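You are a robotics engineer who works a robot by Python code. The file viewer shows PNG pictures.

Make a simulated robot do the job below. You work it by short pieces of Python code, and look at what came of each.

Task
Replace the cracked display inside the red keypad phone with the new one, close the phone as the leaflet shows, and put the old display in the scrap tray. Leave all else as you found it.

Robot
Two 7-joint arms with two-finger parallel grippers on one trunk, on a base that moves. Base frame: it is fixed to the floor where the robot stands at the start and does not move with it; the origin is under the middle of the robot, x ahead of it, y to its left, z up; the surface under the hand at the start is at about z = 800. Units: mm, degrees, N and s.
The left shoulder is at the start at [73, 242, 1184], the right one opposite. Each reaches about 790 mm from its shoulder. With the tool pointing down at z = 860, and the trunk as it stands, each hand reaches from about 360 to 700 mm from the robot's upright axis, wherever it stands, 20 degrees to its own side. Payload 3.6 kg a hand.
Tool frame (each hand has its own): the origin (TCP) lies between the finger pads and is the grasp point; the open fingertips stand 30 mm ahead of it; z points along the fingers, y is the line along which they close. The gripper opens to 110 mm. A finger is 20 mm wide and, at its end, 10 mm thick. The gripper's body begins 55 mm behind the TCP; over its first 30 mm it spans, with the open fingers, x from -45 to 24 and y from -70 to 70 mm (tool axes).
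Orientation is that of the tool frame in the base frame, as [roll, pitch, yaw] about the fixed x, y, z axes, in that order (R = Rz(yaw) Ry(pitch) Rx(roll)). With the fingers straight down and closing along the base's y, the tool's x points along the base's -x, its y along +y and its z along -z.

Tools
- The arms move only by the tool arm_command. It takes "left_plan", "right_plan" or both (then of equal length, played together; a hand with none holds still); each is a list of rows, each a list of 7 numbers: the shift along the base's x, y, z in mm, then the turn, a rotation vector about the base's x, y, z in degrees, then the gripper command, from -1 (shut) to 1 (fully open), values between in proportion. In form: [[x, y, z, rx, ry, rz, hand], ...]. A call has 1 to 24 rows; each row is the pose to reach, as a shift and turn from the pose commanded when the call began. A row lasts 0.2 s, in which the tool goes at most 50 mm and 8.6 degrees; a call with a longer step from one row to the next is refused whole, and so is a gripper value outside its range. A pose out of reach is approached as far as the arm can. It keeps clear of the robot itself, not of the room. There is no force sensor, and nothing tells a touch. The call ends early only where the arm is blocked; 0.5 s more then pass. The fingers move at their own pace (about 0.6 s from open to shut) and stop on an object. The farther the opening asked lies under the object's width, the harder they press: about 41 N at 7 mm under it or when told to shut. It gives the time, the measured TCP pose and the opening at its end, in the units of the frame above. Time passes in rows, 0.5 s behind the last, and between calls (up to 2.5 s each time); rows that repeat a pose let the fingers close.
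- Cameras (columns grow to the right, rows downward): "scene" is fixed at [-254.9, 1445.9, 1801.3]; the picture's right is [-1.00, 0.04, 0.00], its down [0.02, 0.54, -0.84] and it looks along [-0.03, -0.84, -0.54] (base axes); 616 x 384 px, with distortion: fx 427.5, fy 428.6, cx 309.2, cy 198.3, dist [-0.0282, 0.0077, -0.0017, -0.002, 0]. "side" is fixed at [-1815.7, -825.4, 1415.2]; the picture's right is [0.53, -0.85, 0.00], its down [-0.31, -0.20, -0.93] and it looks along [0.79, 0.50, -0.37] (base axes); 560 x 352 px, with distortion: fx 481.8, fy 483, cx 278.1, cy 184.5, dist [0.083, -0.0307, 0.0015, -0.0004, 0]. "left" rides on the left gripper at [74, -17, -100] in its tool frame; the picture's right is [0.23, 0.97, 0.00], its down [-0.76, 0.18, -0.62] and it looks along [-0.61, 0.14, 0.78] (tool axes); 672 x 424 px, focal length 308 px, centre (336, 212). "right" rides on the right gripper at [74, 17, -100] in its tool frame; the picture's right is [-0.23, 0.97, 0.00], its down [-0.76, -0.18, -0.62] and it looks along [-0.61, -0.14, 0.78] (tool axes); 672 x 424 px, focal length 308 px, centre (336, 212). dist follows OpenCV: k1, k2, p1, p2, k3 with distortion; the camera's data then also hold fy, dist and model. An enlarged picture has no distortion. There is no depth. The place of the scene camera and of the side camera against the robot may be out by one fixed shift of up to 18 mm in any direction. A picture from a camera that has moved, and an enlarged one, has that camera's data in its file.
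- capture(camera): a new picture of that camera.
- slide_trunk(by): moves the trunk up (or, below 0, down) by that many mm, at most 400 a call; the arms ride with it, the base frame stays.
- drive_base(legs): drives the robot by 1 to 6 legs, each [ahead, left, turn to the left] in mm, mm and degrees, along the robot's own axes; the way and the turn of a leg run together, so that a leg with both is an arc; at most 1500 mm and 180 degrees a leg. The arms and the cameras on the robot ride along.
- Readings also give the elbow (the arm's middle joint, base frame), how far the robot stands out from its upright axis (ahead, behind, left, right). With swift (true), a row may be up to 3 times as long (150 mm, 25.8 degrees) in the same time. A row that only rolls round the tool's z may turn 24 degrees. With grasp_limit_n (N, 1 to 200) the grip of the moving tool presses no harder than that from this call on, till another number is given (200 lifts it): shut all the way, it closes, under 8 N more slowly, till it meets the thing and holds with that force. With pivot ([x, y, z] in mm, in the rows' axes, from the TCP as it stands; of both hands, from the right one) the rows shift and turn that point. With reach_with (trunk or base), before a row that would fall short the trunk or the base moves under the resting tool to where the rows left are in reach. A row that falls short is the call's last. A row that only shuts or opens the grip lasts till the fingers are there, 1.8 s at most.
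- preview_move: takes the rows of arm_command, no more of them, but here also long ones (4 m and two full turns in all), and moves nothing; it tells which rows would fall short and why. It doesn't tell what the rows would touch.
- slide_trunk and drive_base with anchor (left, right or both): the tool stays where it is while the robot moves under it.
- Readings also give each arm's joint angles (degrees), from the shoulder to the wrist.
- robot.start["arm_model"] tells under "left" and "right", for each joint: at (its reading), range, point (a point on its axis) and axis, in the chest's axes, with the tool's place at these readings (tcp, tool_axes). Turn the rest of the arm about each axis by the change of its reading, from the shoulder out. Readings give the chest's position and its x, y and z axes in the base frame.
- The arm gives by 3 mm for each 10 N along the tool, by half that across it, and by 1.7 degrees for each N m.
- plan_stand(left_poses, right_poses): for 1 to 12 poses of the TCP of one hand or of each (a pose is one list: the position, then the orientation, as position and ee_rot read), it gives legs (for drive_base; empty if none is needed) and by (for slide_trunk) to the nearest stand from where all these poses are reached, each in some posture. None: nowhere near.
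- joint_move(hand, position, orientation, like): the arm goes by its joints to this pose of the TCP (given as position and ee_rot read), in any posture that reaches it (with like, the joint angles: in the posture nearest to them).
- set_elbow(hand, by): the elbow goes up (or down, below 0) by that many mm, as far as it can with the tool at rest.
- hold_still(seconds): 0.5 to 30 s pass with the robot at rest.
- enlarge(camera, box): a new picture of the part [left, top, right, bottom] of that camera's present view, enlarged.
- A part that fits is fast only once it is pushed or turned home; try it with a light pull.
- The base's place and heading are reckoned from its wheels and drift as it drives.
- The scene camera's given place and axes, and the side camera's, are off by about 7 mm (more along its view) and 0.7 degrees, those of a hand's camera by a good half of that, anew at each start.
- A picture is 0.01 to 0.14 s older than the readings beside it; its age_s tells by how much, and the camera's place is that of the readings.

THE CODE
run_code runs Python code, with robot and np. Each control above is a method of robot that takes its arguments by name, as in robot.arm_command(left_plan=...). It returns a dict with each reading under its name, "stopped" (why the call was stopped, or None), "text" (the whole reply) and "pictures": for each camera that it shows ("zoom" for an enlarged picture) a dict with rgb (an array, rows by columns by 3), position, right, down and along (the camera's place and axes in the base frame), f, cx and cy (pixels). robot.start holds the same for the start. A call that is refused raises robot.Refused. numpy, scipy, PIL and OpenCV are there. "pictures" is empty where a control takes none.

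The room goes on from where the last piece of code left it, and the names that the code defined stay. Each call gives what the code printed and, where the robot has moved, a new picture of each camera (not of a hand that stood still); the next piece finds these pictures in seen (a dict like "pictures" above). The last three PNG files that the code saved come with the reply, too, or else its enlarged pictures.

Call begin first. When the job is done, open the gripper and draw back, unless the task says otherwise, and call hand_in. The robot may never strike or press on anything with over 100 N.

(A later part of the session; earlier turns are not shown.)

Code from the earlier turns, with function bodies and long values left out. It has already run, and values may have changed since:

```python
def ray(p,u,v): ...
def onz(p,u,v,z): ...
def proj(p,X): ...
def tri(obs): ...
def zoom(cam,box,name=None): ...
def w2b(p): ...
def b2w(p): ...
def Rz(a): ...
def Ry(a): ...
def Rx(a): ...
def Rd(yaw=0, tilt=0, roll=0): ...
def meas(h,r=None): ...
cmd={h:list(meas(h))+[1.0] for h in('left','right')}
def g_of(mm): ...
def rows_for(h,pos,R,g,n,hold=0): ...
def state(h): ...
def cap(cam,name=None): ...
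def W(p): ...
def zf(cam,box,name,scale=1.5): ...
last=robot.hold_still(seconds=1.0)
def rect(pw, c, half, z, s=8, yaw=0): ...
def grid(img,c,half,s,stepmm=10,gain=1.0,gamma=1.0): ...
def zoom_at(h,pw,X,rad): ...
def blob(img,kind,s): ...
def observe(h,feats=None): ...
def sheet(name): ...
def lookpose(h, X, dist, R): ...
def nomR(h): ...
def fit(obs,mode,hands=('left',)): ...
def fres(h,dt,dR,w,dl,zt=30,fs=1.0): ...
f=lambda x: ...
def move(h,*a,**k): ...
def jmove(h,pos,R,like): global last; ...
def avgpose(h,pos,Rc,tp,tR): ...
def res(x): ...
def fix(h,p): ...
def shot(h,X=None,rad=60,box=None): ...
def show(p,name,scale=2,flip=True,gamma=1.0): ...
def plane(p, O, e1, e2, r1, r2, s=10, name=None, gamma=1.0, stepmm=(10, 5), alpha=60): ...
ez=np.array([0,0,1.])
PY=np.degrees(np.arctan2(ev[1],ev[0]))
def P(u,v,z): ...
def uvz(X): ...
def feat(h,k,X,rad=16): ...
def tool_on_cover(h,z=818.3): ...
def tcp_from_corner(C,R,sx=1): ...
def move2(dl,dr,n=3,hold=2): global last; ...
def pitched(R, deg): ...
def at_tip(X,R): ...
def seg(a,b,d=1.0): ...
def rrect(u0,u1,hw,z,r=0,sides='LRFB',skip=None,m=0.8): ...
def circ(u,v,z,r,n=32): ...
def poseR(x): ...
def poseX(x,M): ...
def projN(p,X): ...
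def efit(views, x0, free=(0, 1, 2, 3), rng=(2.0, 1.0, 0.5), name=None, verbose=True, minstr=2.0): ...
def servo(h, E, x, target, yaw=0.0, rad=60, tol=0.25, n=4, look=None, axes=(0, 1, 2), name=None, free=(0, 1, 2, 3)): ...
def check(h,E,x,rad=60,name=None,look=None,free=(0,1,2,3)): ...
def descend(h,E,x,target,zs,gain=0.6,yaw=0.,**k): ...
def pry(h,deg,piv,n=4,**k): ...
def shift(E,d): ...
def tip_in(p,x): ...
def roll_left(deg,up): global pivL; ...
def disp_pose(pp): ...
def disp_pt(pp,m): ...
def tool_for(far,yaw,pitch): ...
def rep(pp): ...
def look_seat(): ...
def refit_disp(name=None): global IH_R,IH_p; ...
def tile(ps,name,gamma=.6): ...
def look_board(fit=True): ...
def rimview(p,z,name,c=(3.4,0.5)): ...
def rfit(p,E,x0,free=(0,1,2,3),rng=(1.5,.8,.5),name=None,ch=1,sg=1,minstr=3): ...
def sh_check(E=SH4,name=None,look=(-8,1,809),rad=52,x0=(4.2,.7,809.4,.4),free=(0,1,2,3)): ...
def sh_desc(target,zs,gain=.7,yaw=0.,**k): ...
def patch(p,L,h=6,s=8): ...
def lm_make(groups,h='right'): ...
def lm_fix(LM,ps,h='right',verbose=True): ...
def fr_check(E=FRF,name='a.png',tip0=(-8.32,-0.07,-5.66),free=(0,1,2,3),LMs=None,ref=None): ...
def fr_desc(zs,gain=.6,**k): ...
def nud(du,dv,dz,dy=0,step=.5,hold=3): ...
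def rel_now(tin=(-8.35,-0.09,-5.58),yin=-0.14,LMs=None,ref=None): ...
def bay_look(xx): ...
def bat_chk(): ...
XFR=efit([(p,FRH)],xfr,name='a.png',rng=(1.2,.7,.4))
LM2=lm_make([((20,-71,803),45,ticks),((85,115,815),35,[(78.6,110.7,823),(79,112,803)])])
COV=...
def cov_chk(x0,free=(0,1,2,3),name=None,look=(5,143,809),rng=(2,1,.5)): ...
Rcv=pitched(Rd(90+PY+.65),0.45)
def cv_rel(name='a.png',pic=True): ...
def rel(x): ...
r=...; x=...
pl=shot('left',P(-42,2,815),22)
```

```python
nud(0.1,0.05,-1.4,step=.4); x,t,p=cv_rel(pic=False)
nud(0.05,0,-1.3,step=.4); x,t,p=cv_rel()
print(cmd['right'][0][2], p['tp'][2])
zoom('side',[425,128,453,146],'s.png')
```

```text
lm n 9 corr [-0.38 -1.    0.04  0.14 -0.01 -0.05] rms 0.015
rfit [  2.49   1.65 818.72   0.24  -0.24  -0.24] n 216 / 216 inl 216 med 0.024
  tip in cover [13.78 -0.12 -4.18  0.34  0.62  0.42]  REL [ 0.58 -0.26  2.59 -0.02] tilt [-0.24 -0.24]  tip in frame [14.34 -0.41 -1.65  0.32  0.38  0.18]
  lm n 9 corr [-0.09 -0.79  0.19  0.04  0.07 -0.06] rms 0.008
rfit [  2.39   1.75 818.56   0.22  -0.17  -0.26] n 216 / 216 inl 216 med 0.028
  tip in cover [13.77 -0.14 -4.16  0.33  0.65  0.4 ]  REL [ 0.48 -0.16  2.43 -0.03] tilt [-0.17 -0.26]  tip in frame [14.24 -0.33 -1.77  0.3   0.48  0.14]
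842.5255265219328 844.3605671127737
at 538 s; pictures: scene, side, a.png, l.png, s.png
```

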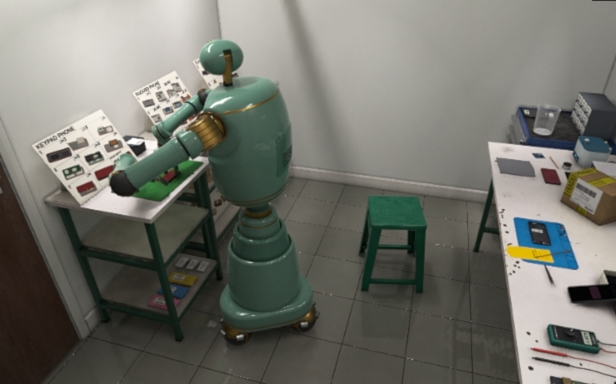

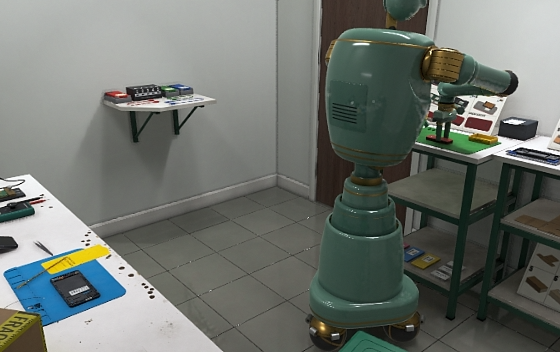

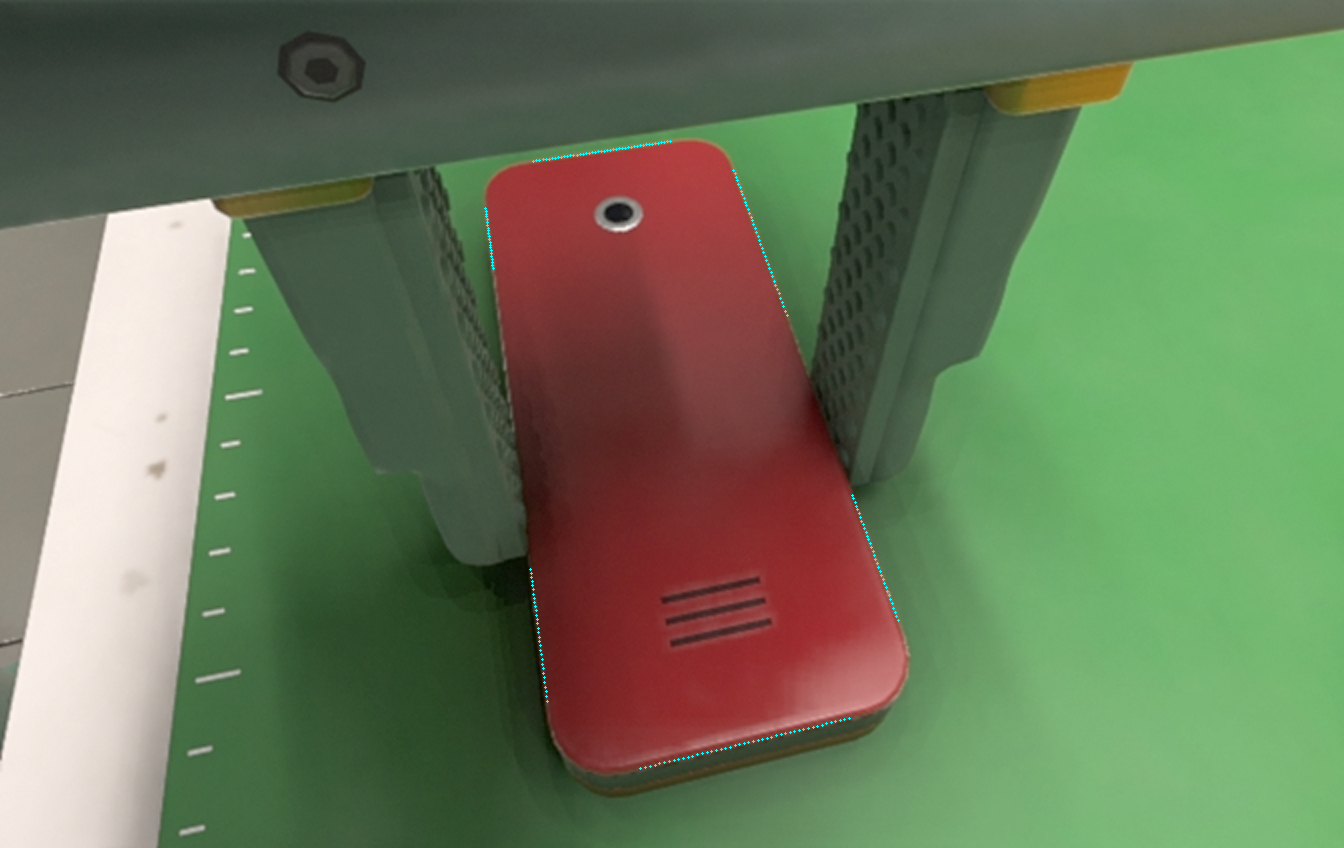

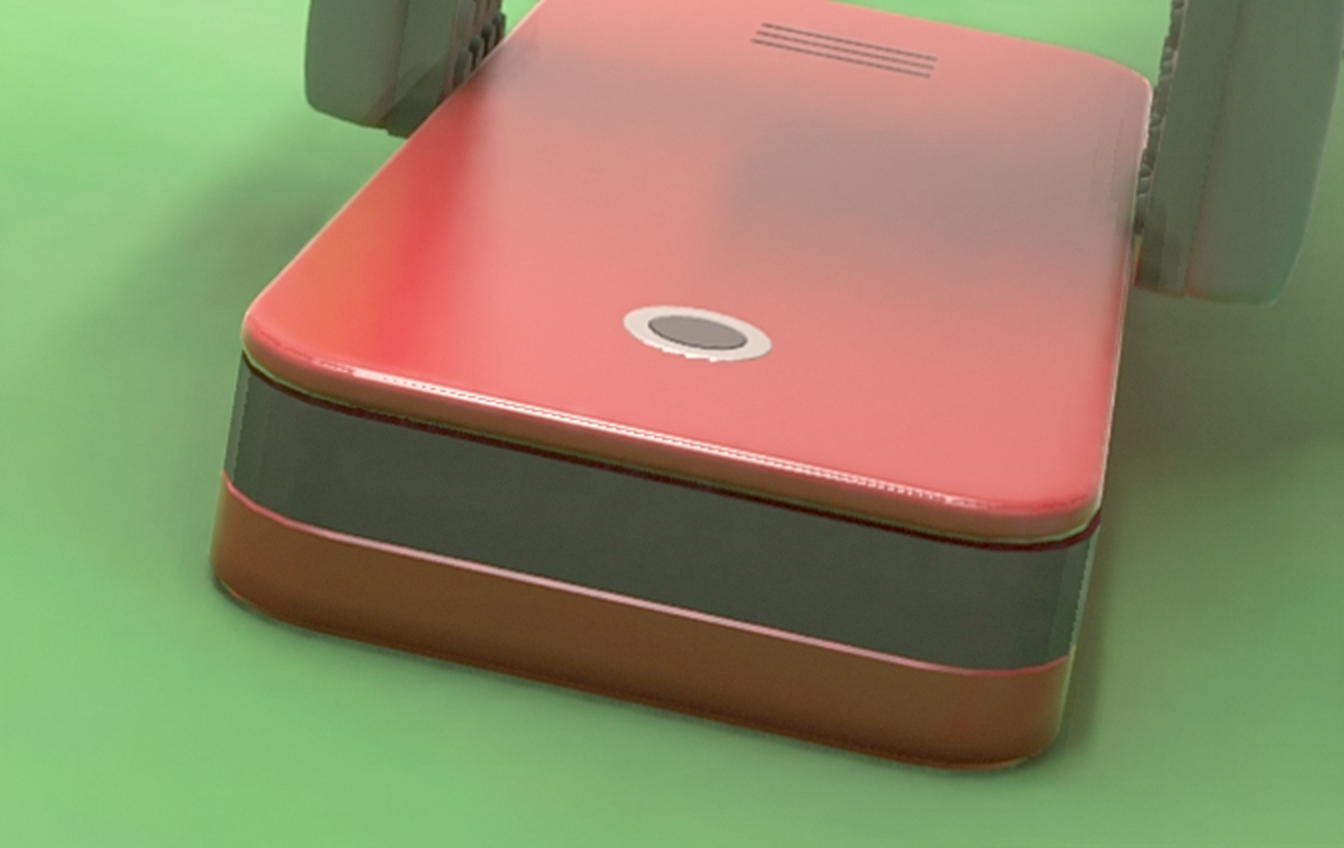

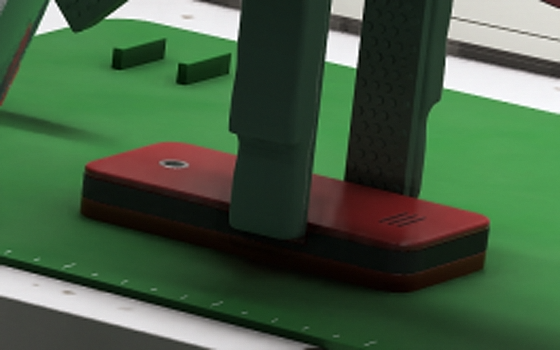

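```python
z0=cmd['right'][0][2]
move('right',gap=0,hold=2,grasp_limit_n=35,quiet=True)
ims=[]
for i in range(3):
    nud(0,0,-2.0,step=.7,hold=2); x,t,p=cv_rel(pic=False)
    ims.append(shot('left',P(-50,2,815),16))
    if last['stopped']: break
nud(0,0,z0+1-cmd['right'][0][2],step=1.5,hold=3); x,t,p=cv_rel(pic=False)
ims.append(shot('left',P(-50,2,815),16))
tile(ims,'l.png') if len(ims)%2==0 else show(ims[-1],'l.png')
```

```text
lm n 9 corr [-0.32 -1.22  1.15  0.11 -0.04 -0.04] rms 0.015
rfit [  2.39   1.32 818.53   0.24  -0.19  -0.22] n 216 / 216 inl 216 med 0.028
  tip in cover [13.77 -0.12 -4.18  0.32  0.63  0.49]  REL [ 0.48 -0.59  2.4  -0.02] tilt [-0.19 -0.22]  tip in frame [14.24 -0.74 -1.82  0.31  0.44  0.27]
  lm n 9 corr [-0.08 -1.1   1.24  0.05  0.06 -0.03] rms 0.014
rfit [  2.14   1.62 818.41   0.27  -0.13  -0.21] n 216 / 216 inl 216 med 0.025
  tip in cover [13.76 -0.1  -4.22  0.32  0.62  0.36]  REL [ 0.23 -0.3   2.28  0.01] tilt [-0.13 -0.21]  tip in frame [13.98 -0.41 -1.98  0.34  0.5   0.15]
  lm n 9 corr [-1.39 -0.15  0.64  0.12 -0.1  -0.05] rms 0.022
rfit [  1.72   1.82 818.32   0.26  -0.29  -0.1 ] n 216 / 216 inl 216 med 0.033
  tip in cover [13.76 -0.12 -4.16  0.3   0.63  0.48]  REL [-0.19 -0.1   2.19  0.01] tilt [-0.29 -0.1 ]  tip in frame [13.55 -0.22 -2.04  0.31  0.34  0.38]
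  lm n 9 corr [-1.52 -0.27  0.53  0.16 -0.15 -0.05] rms 0.019
rfit [  1.76   1.42 818.77   0.23  -0.22  -0.12] n 216 / 216 inl 216 med 0.029
  tip in cover [13.75 -0.09 -4.24  0.33  0.6   0.4 ]  REL [-0.15 -0.49  2.64 -0.02] tilt [-0.22 -0.12]  tip in frame [13.58 -0.6  -1.66  0.31  0.38  0.28]
at 544 s; pictures: scene, side, a.png, l.png
```

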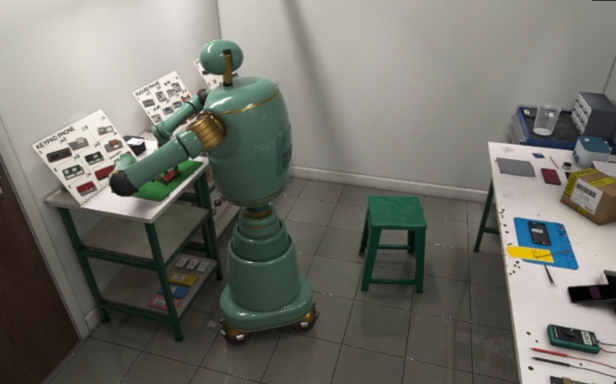

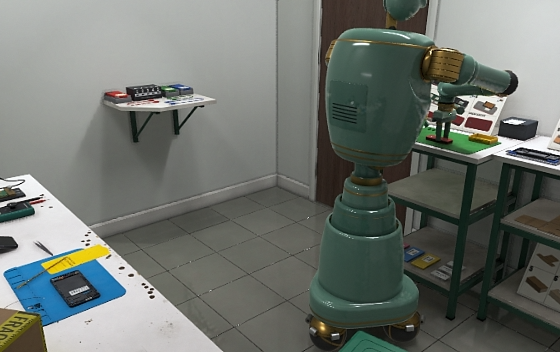

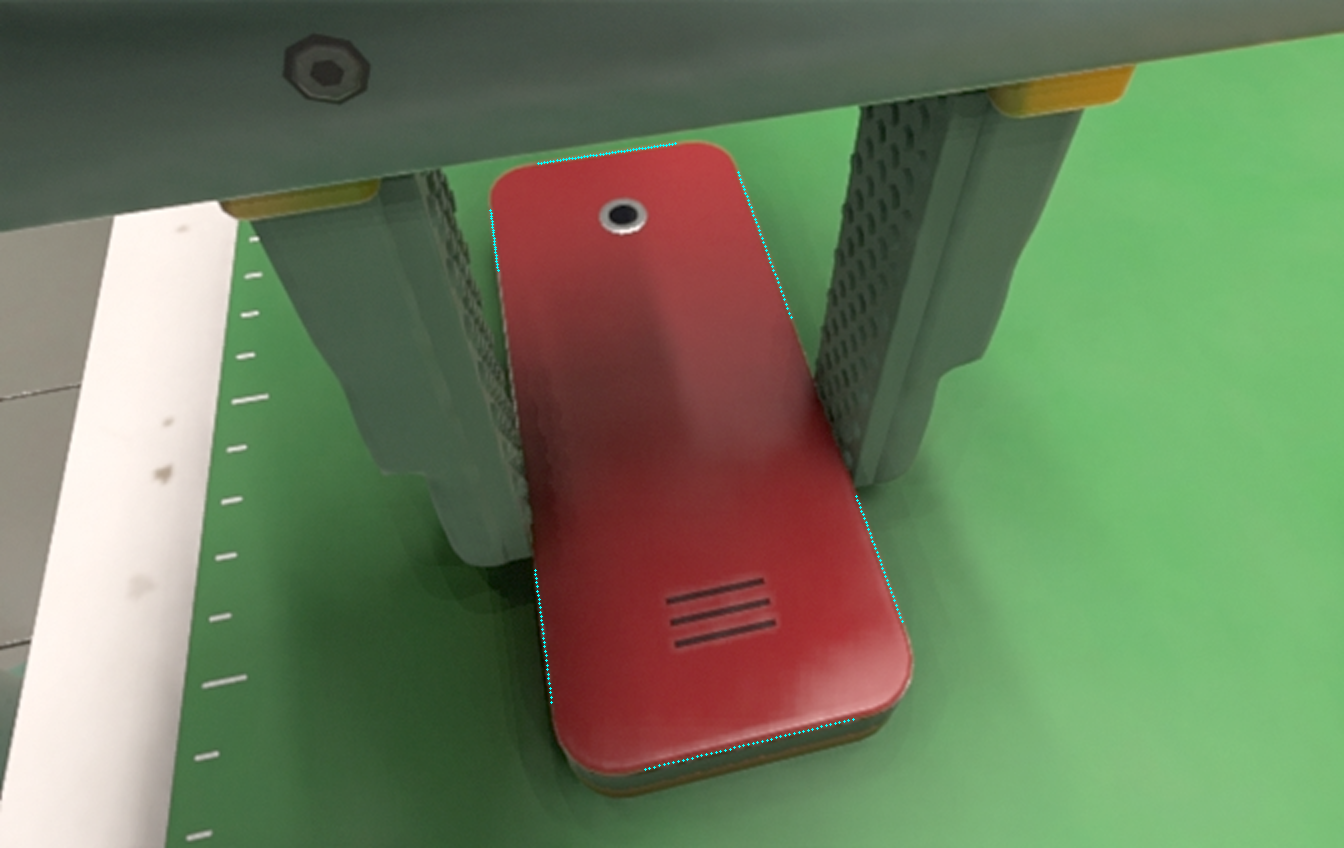

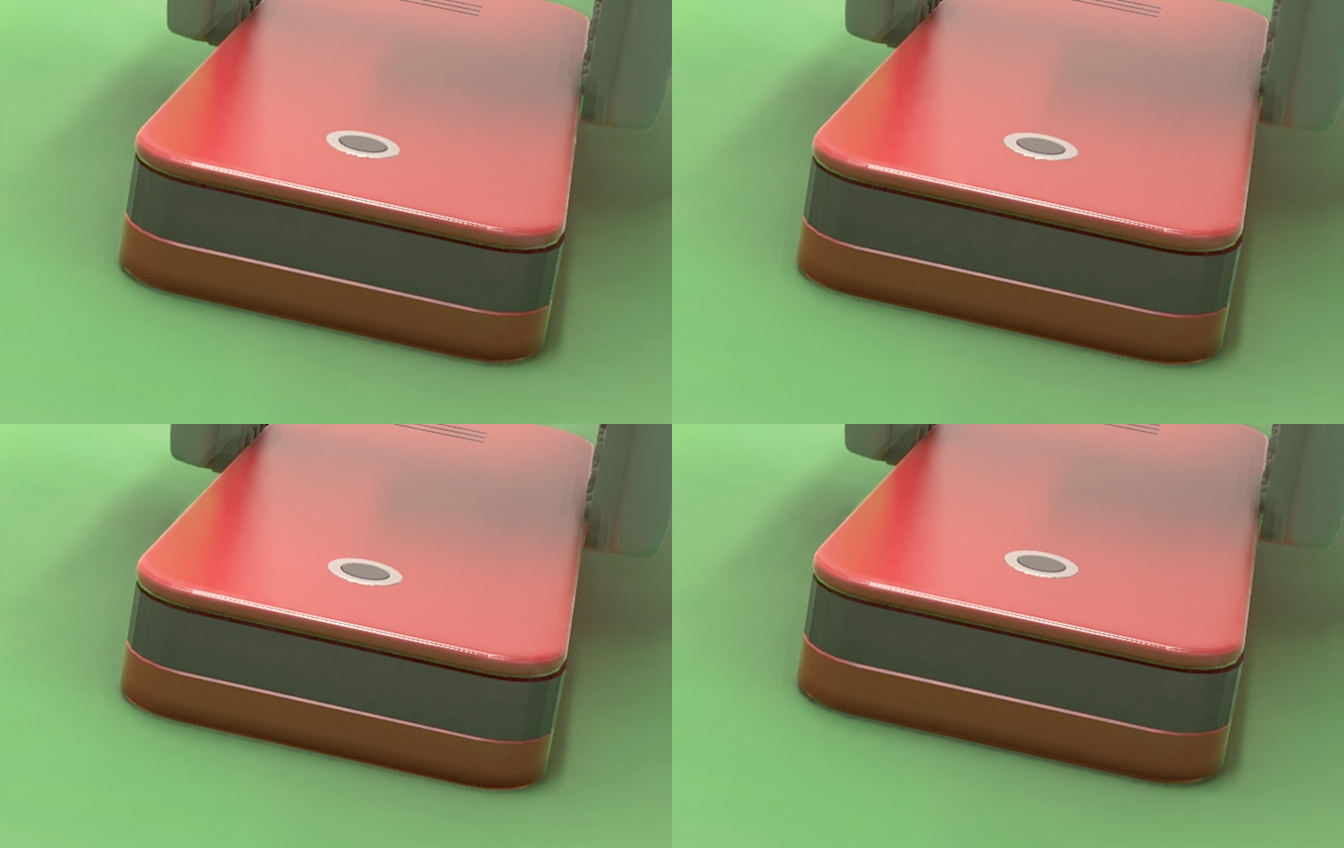

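```python
nud(0,0,4.2,step=.7,hold=4); x,t,p=cv_rel()
zoom('side',[425,128,453,146],'s.png')
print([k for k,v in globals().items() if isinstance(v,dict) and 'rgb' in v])
```

```text
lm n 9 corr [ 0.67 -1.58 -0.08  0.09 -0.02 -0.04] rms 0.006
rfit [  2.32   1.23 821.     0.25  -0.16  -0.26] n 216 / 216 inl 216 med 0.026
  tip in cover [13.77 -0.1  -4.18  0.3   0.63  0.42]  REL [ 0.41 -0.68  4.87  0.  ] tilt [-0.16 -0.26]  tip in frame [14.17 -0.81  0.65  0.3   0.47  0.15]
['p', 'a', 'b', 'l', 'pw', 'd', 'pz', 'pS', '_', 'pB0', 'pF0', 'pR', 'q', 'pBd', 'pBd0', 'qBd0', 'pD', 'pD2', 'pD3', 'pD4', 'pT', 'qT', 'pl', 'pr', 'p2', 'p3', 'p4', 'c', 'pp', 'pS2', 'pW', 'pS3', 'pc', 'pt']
at 546 s; pictures: scene, side, a.png, l.png, s.png
```

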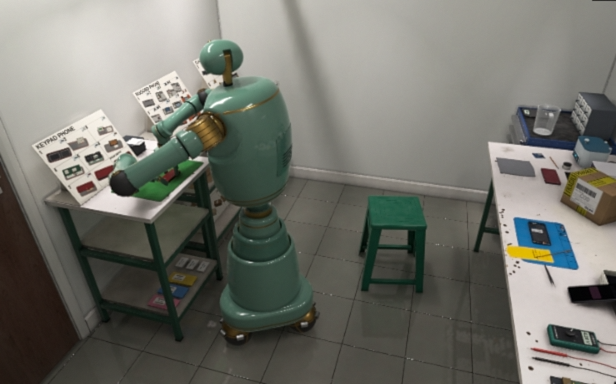

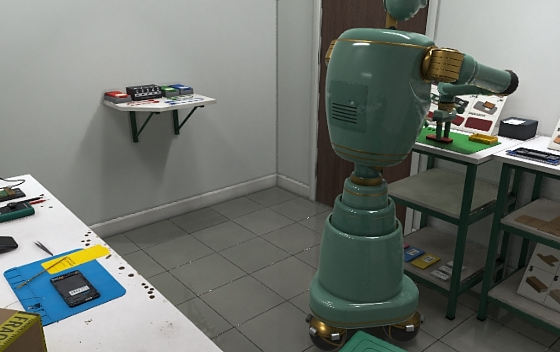

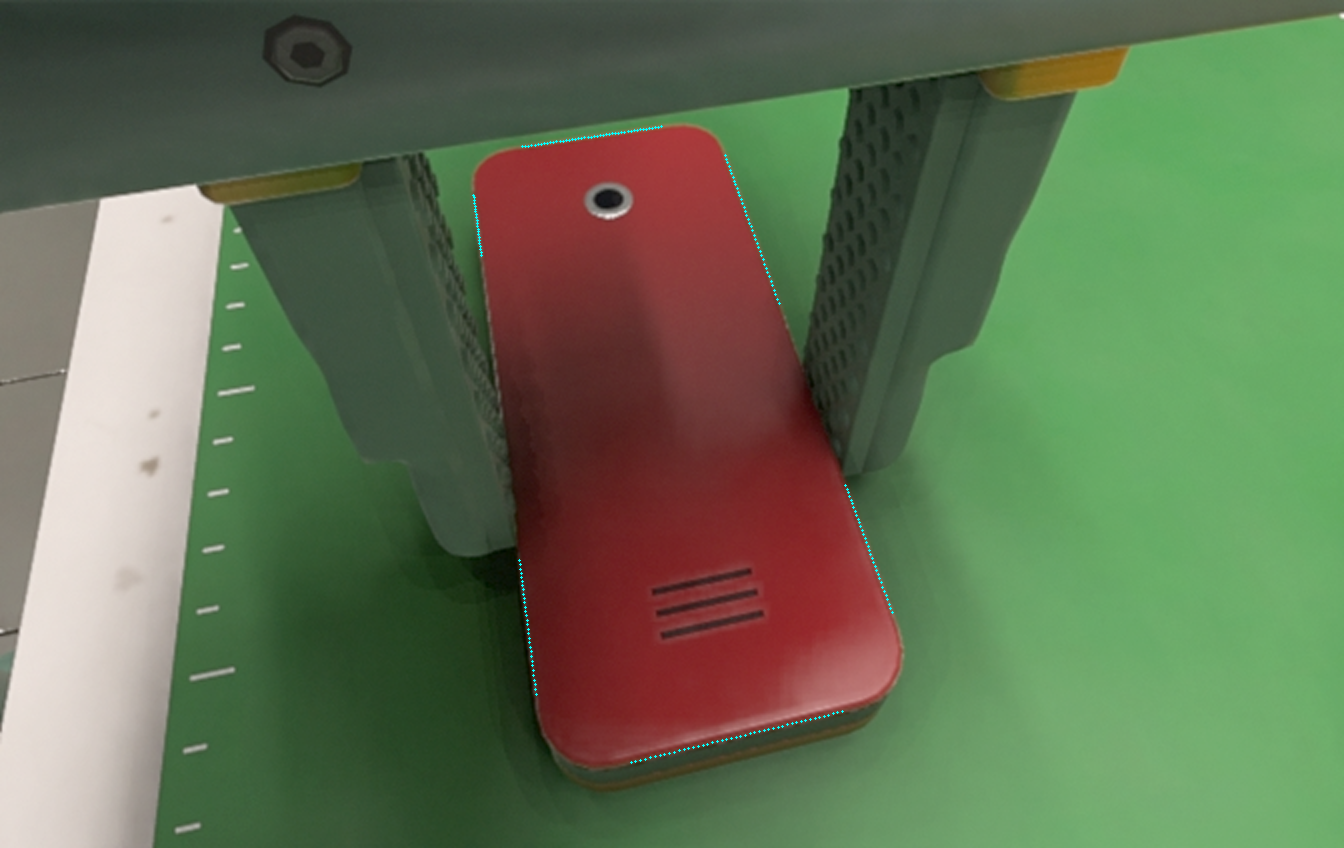

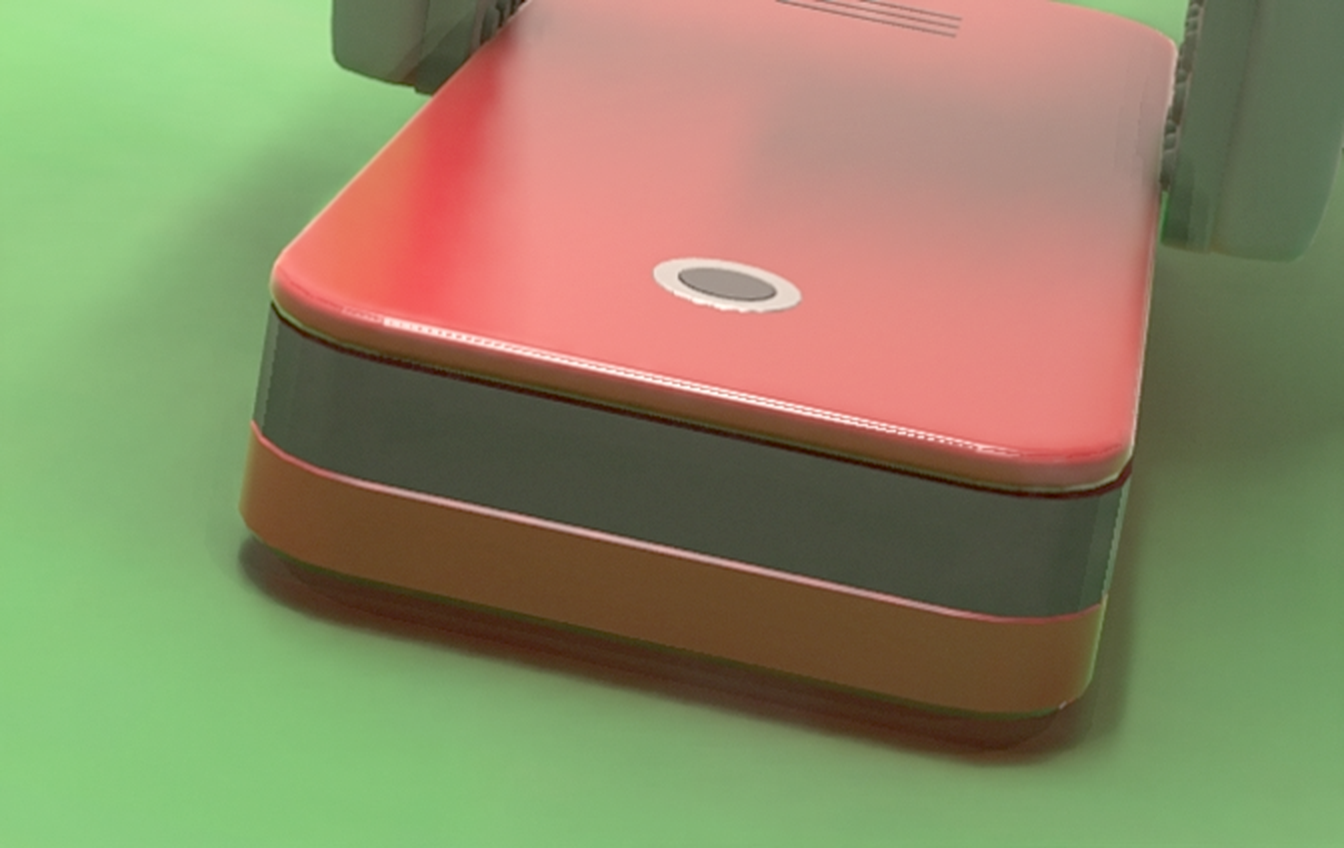

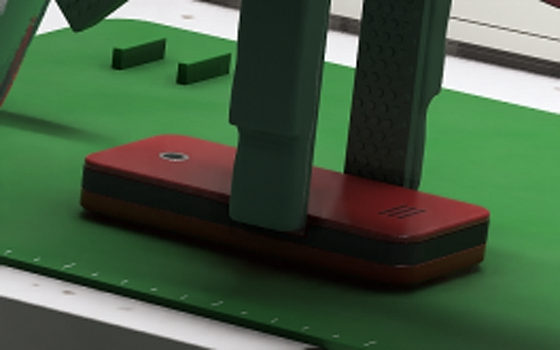

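```python
nud(-0.8,0,-3.6,step=.6,hold=3); x,t,p=cv_rel(pic=False)
move('right',gap=62,hold=7,quiet=True)
move('right',d=10*ez,step=3,quiet=True); move('right',d=25*ez,gap=100,step=12,quiet=True)
move('right',P(70,2,885),Rd(90+PY+0.3,25),quiet=True)
move('right',P(120,2,858),Rd(90+PY+0.3,50),hold=3)
pr=shot('right',P(45,2,812),22); show(pr,'r.png',2,gamma=.55)
pl=shot('left',P(-42,2,813),22); show(pl,'l.png',2,gamma=.6)
zoom('side',[425,128,453,146],'s.png')
```

```text
lm n 9 corr [-0.08 -0.48 -0.3   0.14 -0.19 -0.07] rms 0.023
rfit [  1.92   1.03 818.84   0.28  -0.23  -0.08] n 216 / 216 inl 216 med 0.027
  tip in cover [13.74 -0.11 -4.19  0.29  0.62  0.37]  REL [ 0.01 -0.88  2.71  0.03] tilt [-0.23 -0.08]  tip in frame [13.73 -0.99 -1.54  0.32  0.39  0.28]
right W [ 446.78 -153.45  857.5 ] err [-0.23  0.17 -0.5 ] roterr [0.   0.06 0.26] gap 100.2 q [54.3, 53.7, -69.4, 101.4, 122.1, -56.1, -50.0]
at 556 s; pictures: scene, right, side, r.png, l.png, s.png
```

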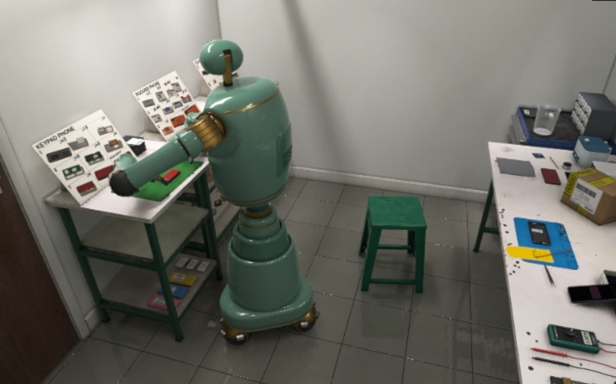

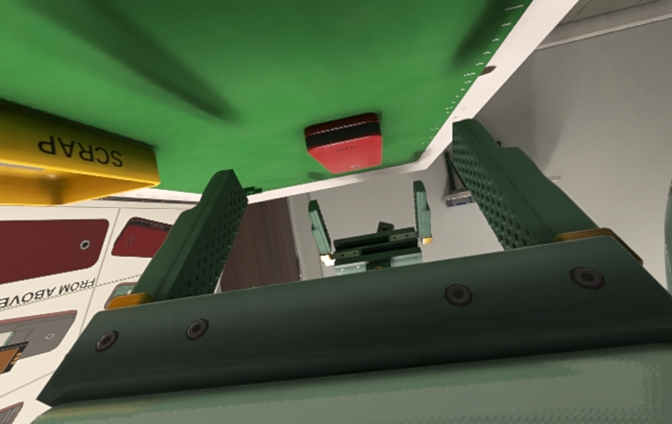

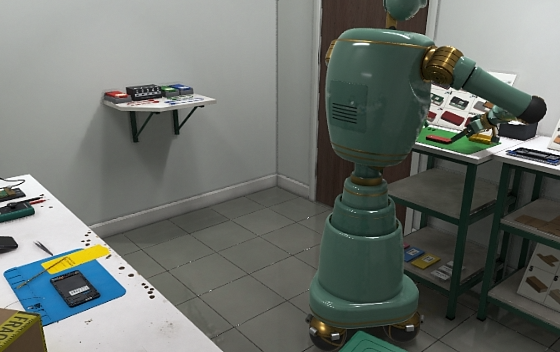

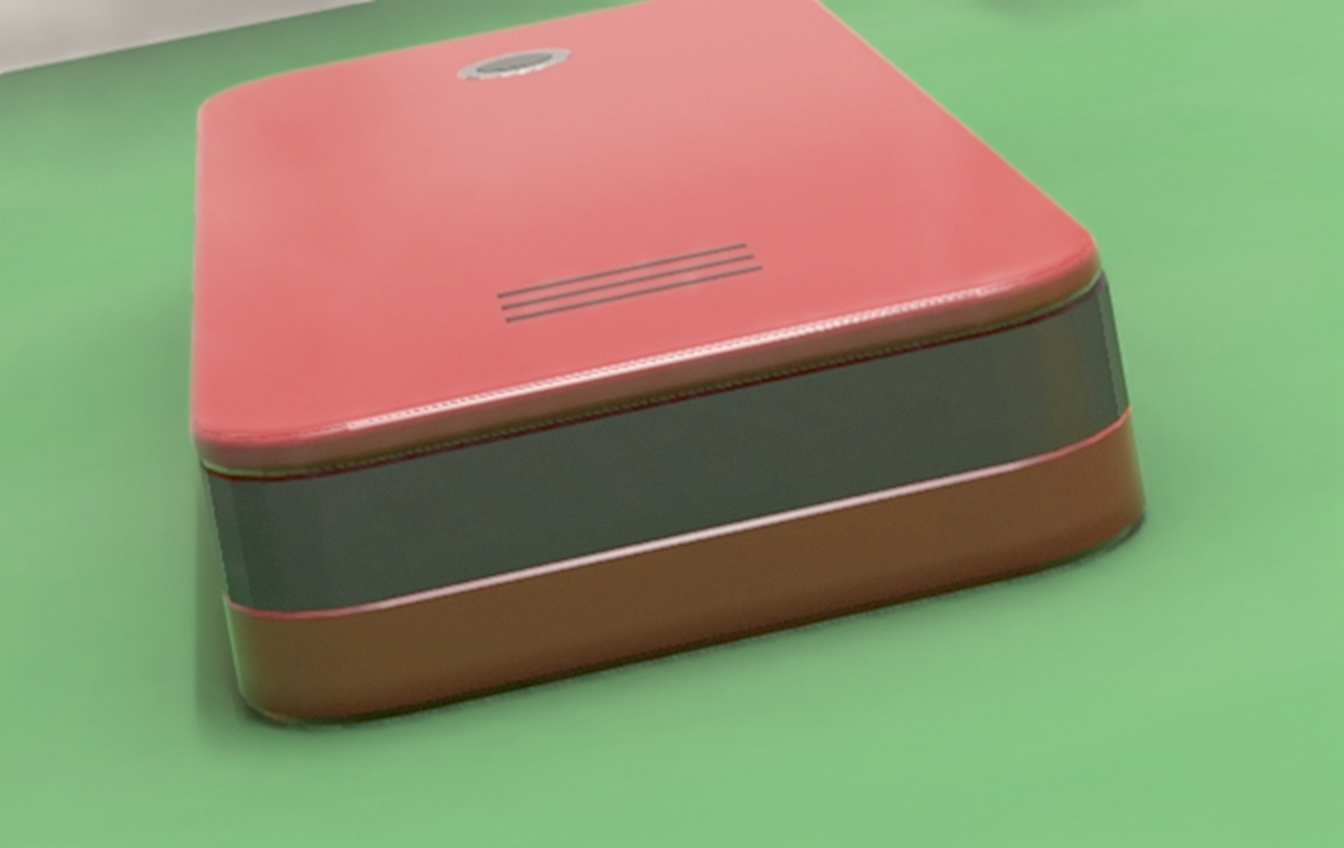

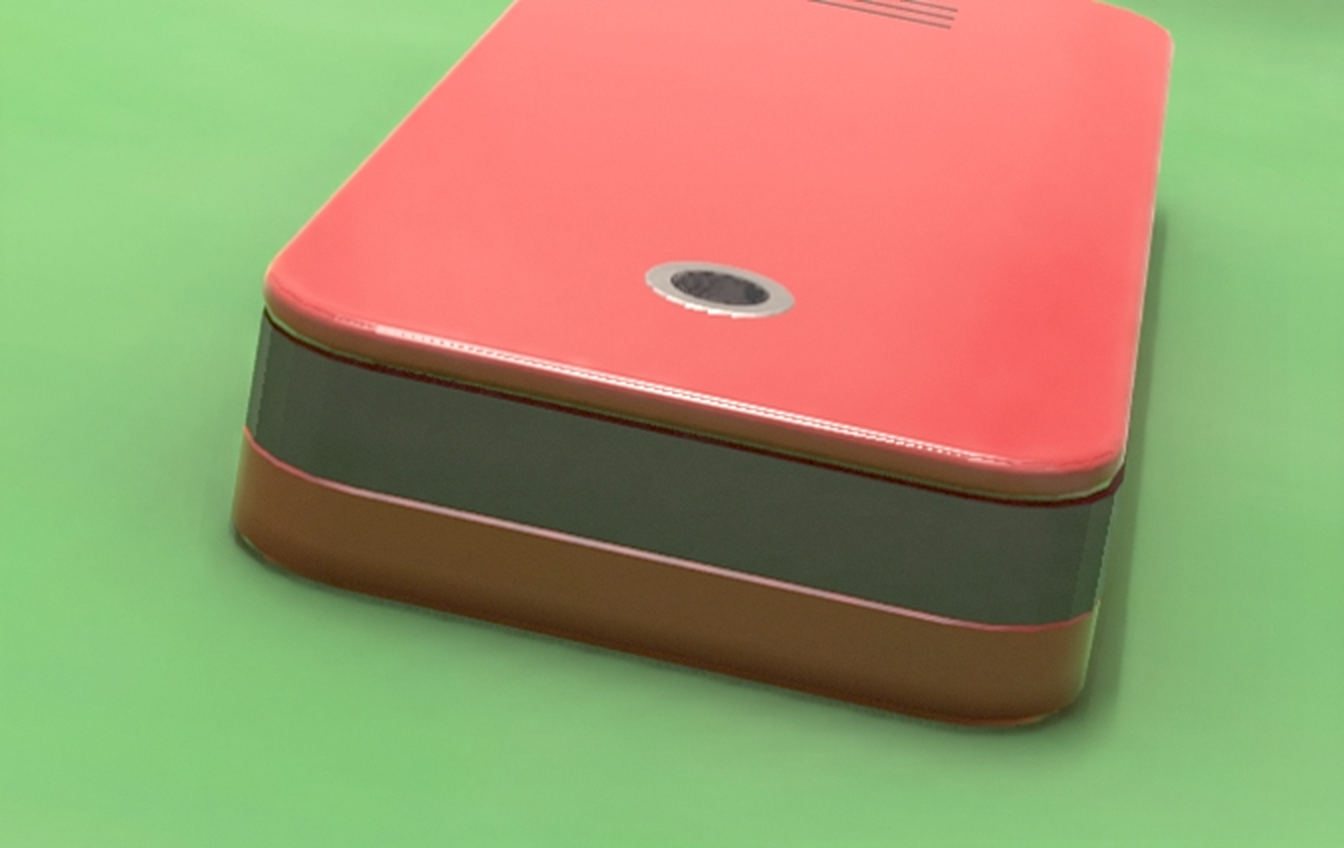

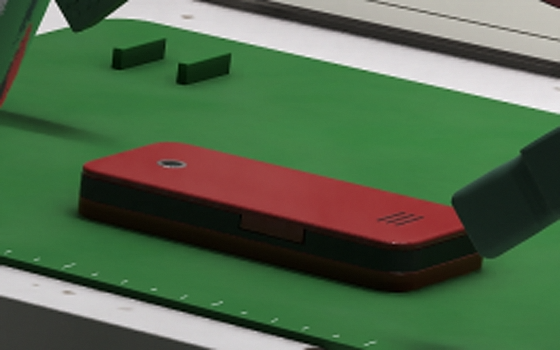

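```python
move('right',P(70,2,890),Rd(90+PY+0.3,25),gap=0,quiet=True,grasp_limit_n=30)
Rv=Rd(90+PY+0.3)
move('right',P(42,1,865),Rv,gap=0,hold=6)
ims=[]
for u in (42,-19):
    move('right',P(u,1,856),step=15,quiet=True)
    move('right',P(u,1,849.5),step=3,hold=1,quiet=True)
    ok=move('right',P(u,1,843.6),step=1,hold=3)
    ims.append(shot('left',P(-30,2,816),26))
    move('right',P(u,1,856),step=3,hold=1,quiet=True)
    ims.append(shot('left',P(-30,2,816),26))
    if not ok: break
tile(ims,'l.png')
```

```text
right W [446.94 -74.64 864.  ] err [-1.78  0.99 -1.  ] roterr [ 0.1   0.1  -0.21] gap 0.4 q [86.2, 23.8, -98.2, 100.2, 104.9, -94.7, 18.3]
right W [449.18 -75.7  846.8 ] err [ 0.45 -0.07  3.2 ] roterr [ 0.2  -0.11 -0.21] gap 0.4 q [83.9, 23.4, -98.5, 98.4, 102.2, -93.1, 16.9]
right W [450.53 -14.8  847.5 ] err [-0.31 -0.13  3.9 ] roterr [-0.   -0.1  -0.11] gap 0.4 q [84.0, 12.6, -98.6, 90.2, 103.7, -94.0, 19.8]
at 570 s; pictures: scene, right, side, l.png
```

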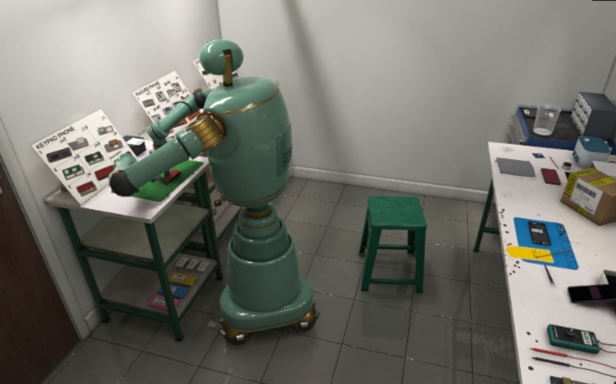

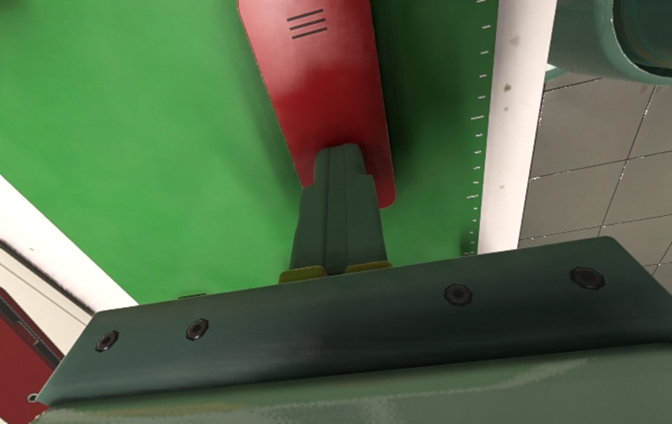

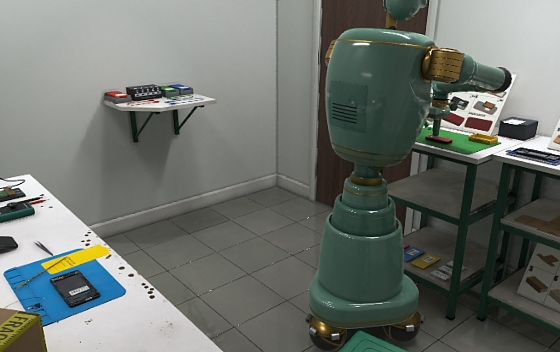

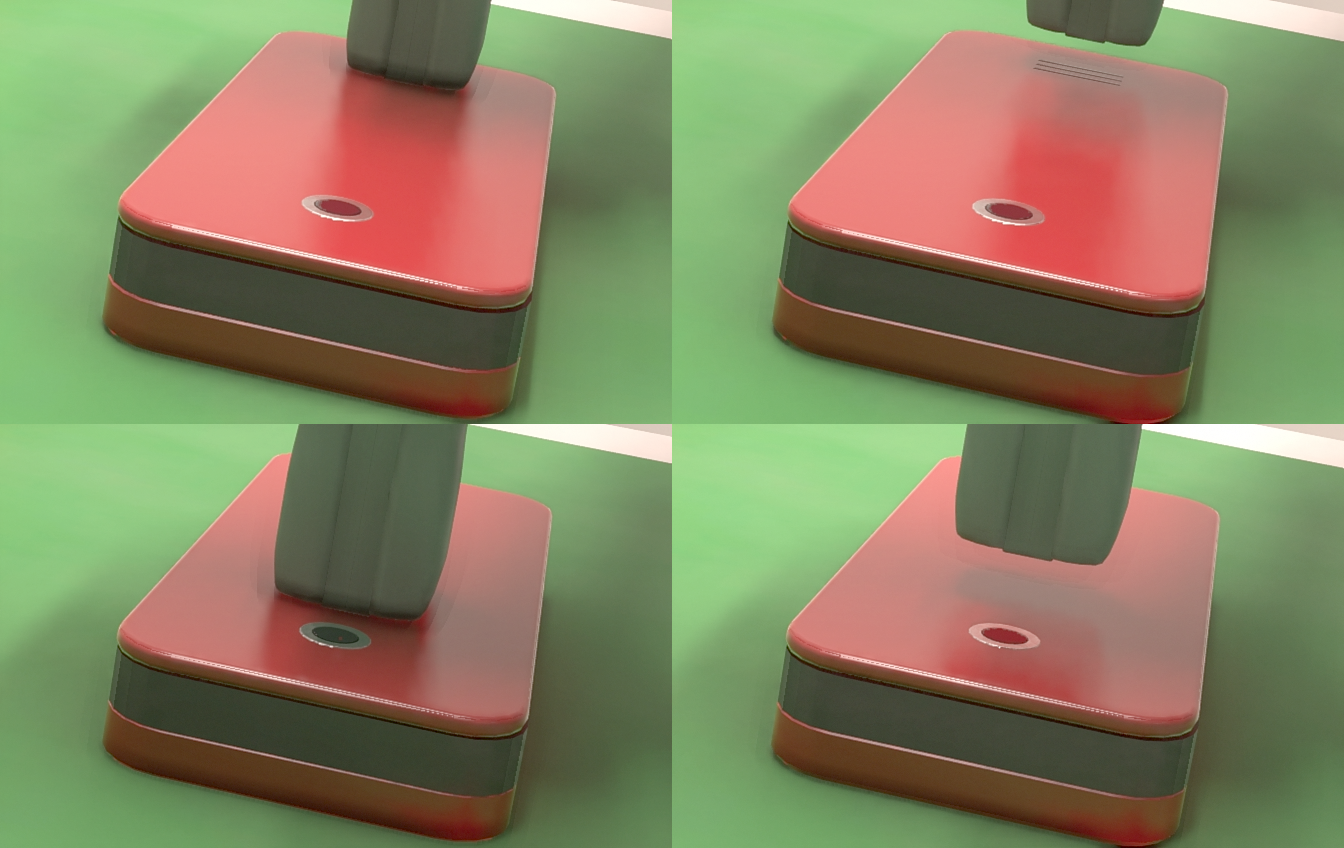

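```python
move('right',P(14.6,1,860),Rv,gap=60,hold=7,quiet=True)
def cov6(name=None,x0=None):
    p=shot('right',P(10,1,818),66)
    x=rfit(p,COV,(1.8,1.2,818.5,.3,-.22,-.3) if x0 is None else x0,free=(0,1,2,3),rng=(1.6,.8,.4),name=name); t=tip_in(p,x); print('  tip',t); return x,t,p
x,t,p=cov6('a.png')
for z in (4,-0.5,-2.6):
    e=np.array([(12.9-t[0])*.5,(0-t[1])*.5,z-t[2]])
    if abs(e[2])>12 or np.abs(e[:2]).max()>3: print('bad fit'); break
    move('right',R=Rz(-t[3]*.5)@cmd['right'][1],d=poseR(x)@e,hold=3,step=1.5,quiet=True)
    x,t,p=cov6('a.png')
zoom('side',[425,128,453,146],'s.png')
```

```text
rfit [ -0.01   0.78 818.04   0.38  -0.22  -0.3 ] n 216 / 216 inl 215 med 0.042
  tip [15.48 -2.65 11.04 -0.22 -0.1   0.4 ]
rfit [  2.28   0.32 818.18   0.36  -0.22  -0.3 ] n 170 / 216 inl 170 med 0.028
  tip [11.21  0.82  4.99 -0.21 -0.09  0.38]
rfit [ -0.38   0.7  817.92   0.32  -0.22  -0.3 ] n 216 / 216 inl 212 med 0.052
  tip [14.1   1.25 -0.33 -0.21 -0.02  0.37]
rfit [  2.48   1.2  818.6    0.43  -0.22  -0.3 ] n 170 / 216 inl 170 med 0.038
  tip [10.65 -0.   -3.3   0.28  0.02  0.3 ]
at 576 s; pictures: scene, right, side, a.png, s.png
```

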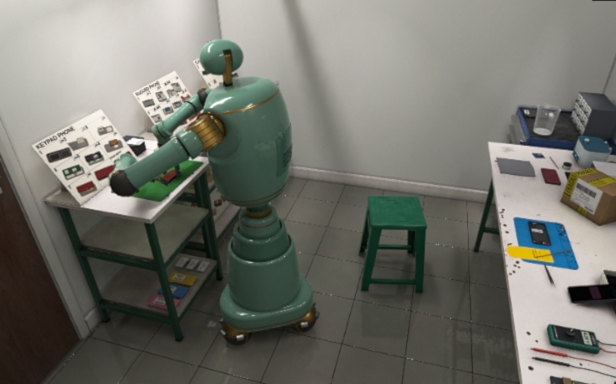

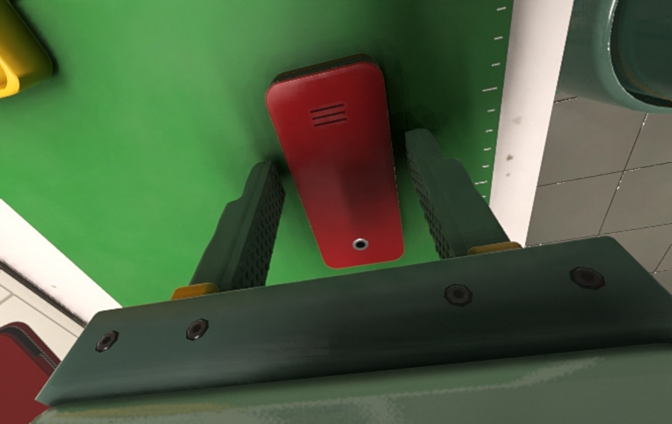

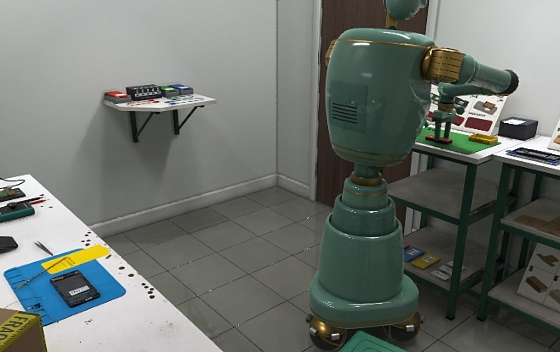

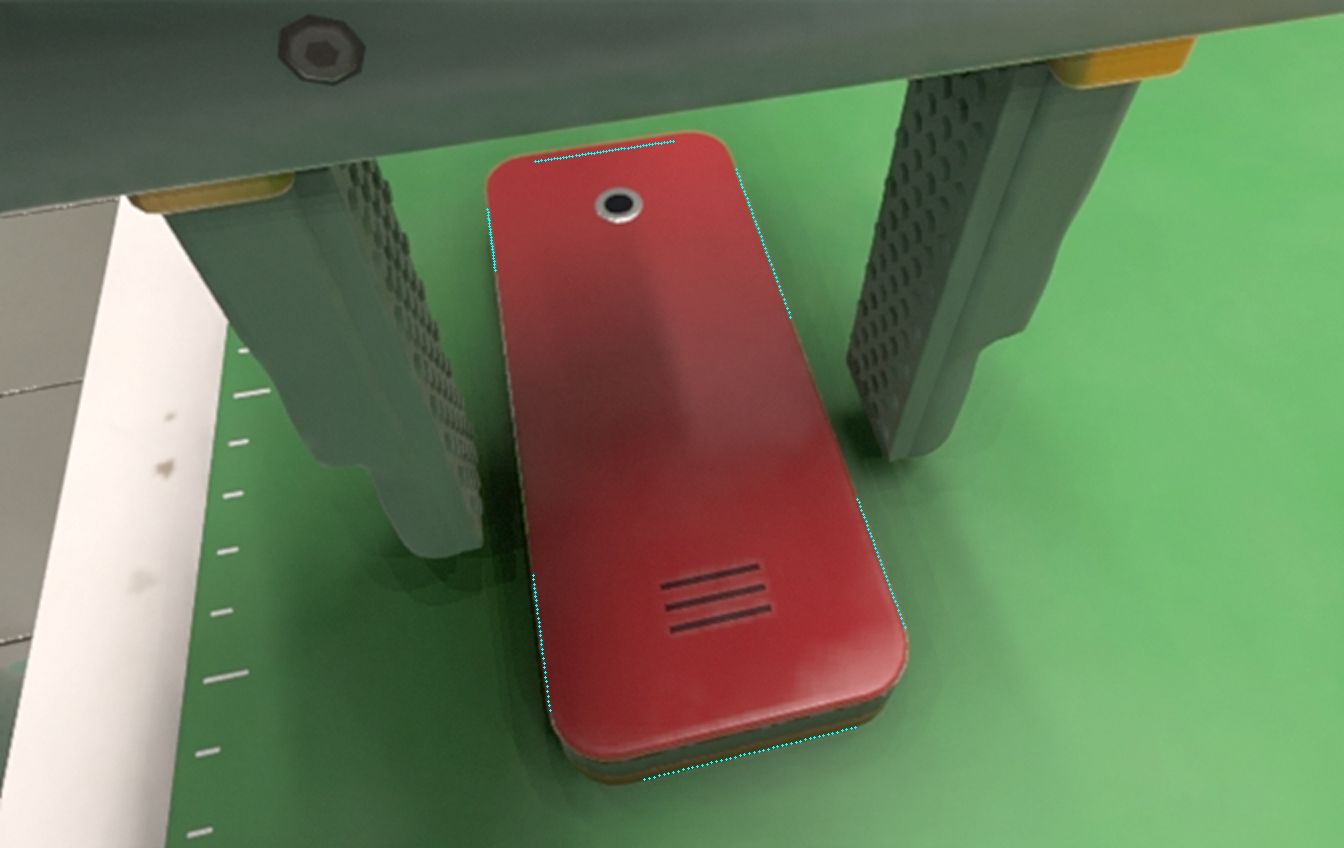

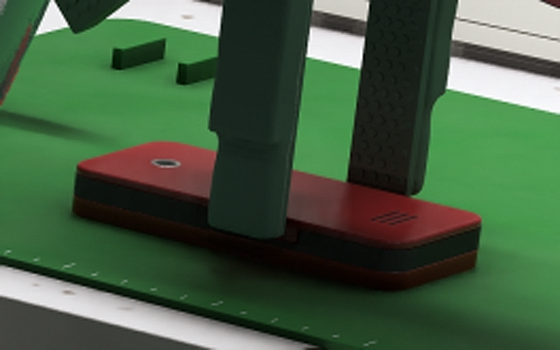

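```python
X0=(-0.3,0.8,818.2,.35,-.22,-.3)
x,t,p=cov6('a.png',X0)
for i in range(4):
    if abs(t[0]-13.0)<.35 and abs(t[1])<.5 and abs(t[2]+2.4)<.45: break
    nud((13.0-t[0])*.5,-t[1]*.5,(-2.4-t[2])*.8); x,t,p=cov6('a.png',X0)
```

```text
rfit [ -0.46   1.26 818.16   0.44  -0.22  -0.3 ] n 216 / 216 inl 210 med 0.052
  tip [13.6  -0.08 -2.86  0.28  0.02  0.3 ]
rfit [ -0.41   1.26 818.16   0.43  -0.22  -0.3 ] n 216 / 216 inl 211 med 0.054
  tip [13.55 -0.08 -2.81  0.28  0.02  0.3 ]
rfit [ -0.5    1.1  817.52   0.46  -0.22  -0.3 ] n 216 / 216 inl 209 med 0.057
  tip [13.7  -0.1  -1.79  0.28  0.01  0.41]
rfit [ -0.47   1.12 817.57   0.46  -0.22  -0.3 ] n 216 / 216 inl 214 med 0.058
  tip [13.5   0.32 -2.33  0.29  0.    0.36]
rfit [ -0.5    1.13 817.62   0.47  -0.22  -0.3 ] n 216 / 216 inl 206 med 0.048
  tip [13.53  0.34 -2.33  0.27  0.    0.41]
at 580 s; pictures: scene, side, a.png
```

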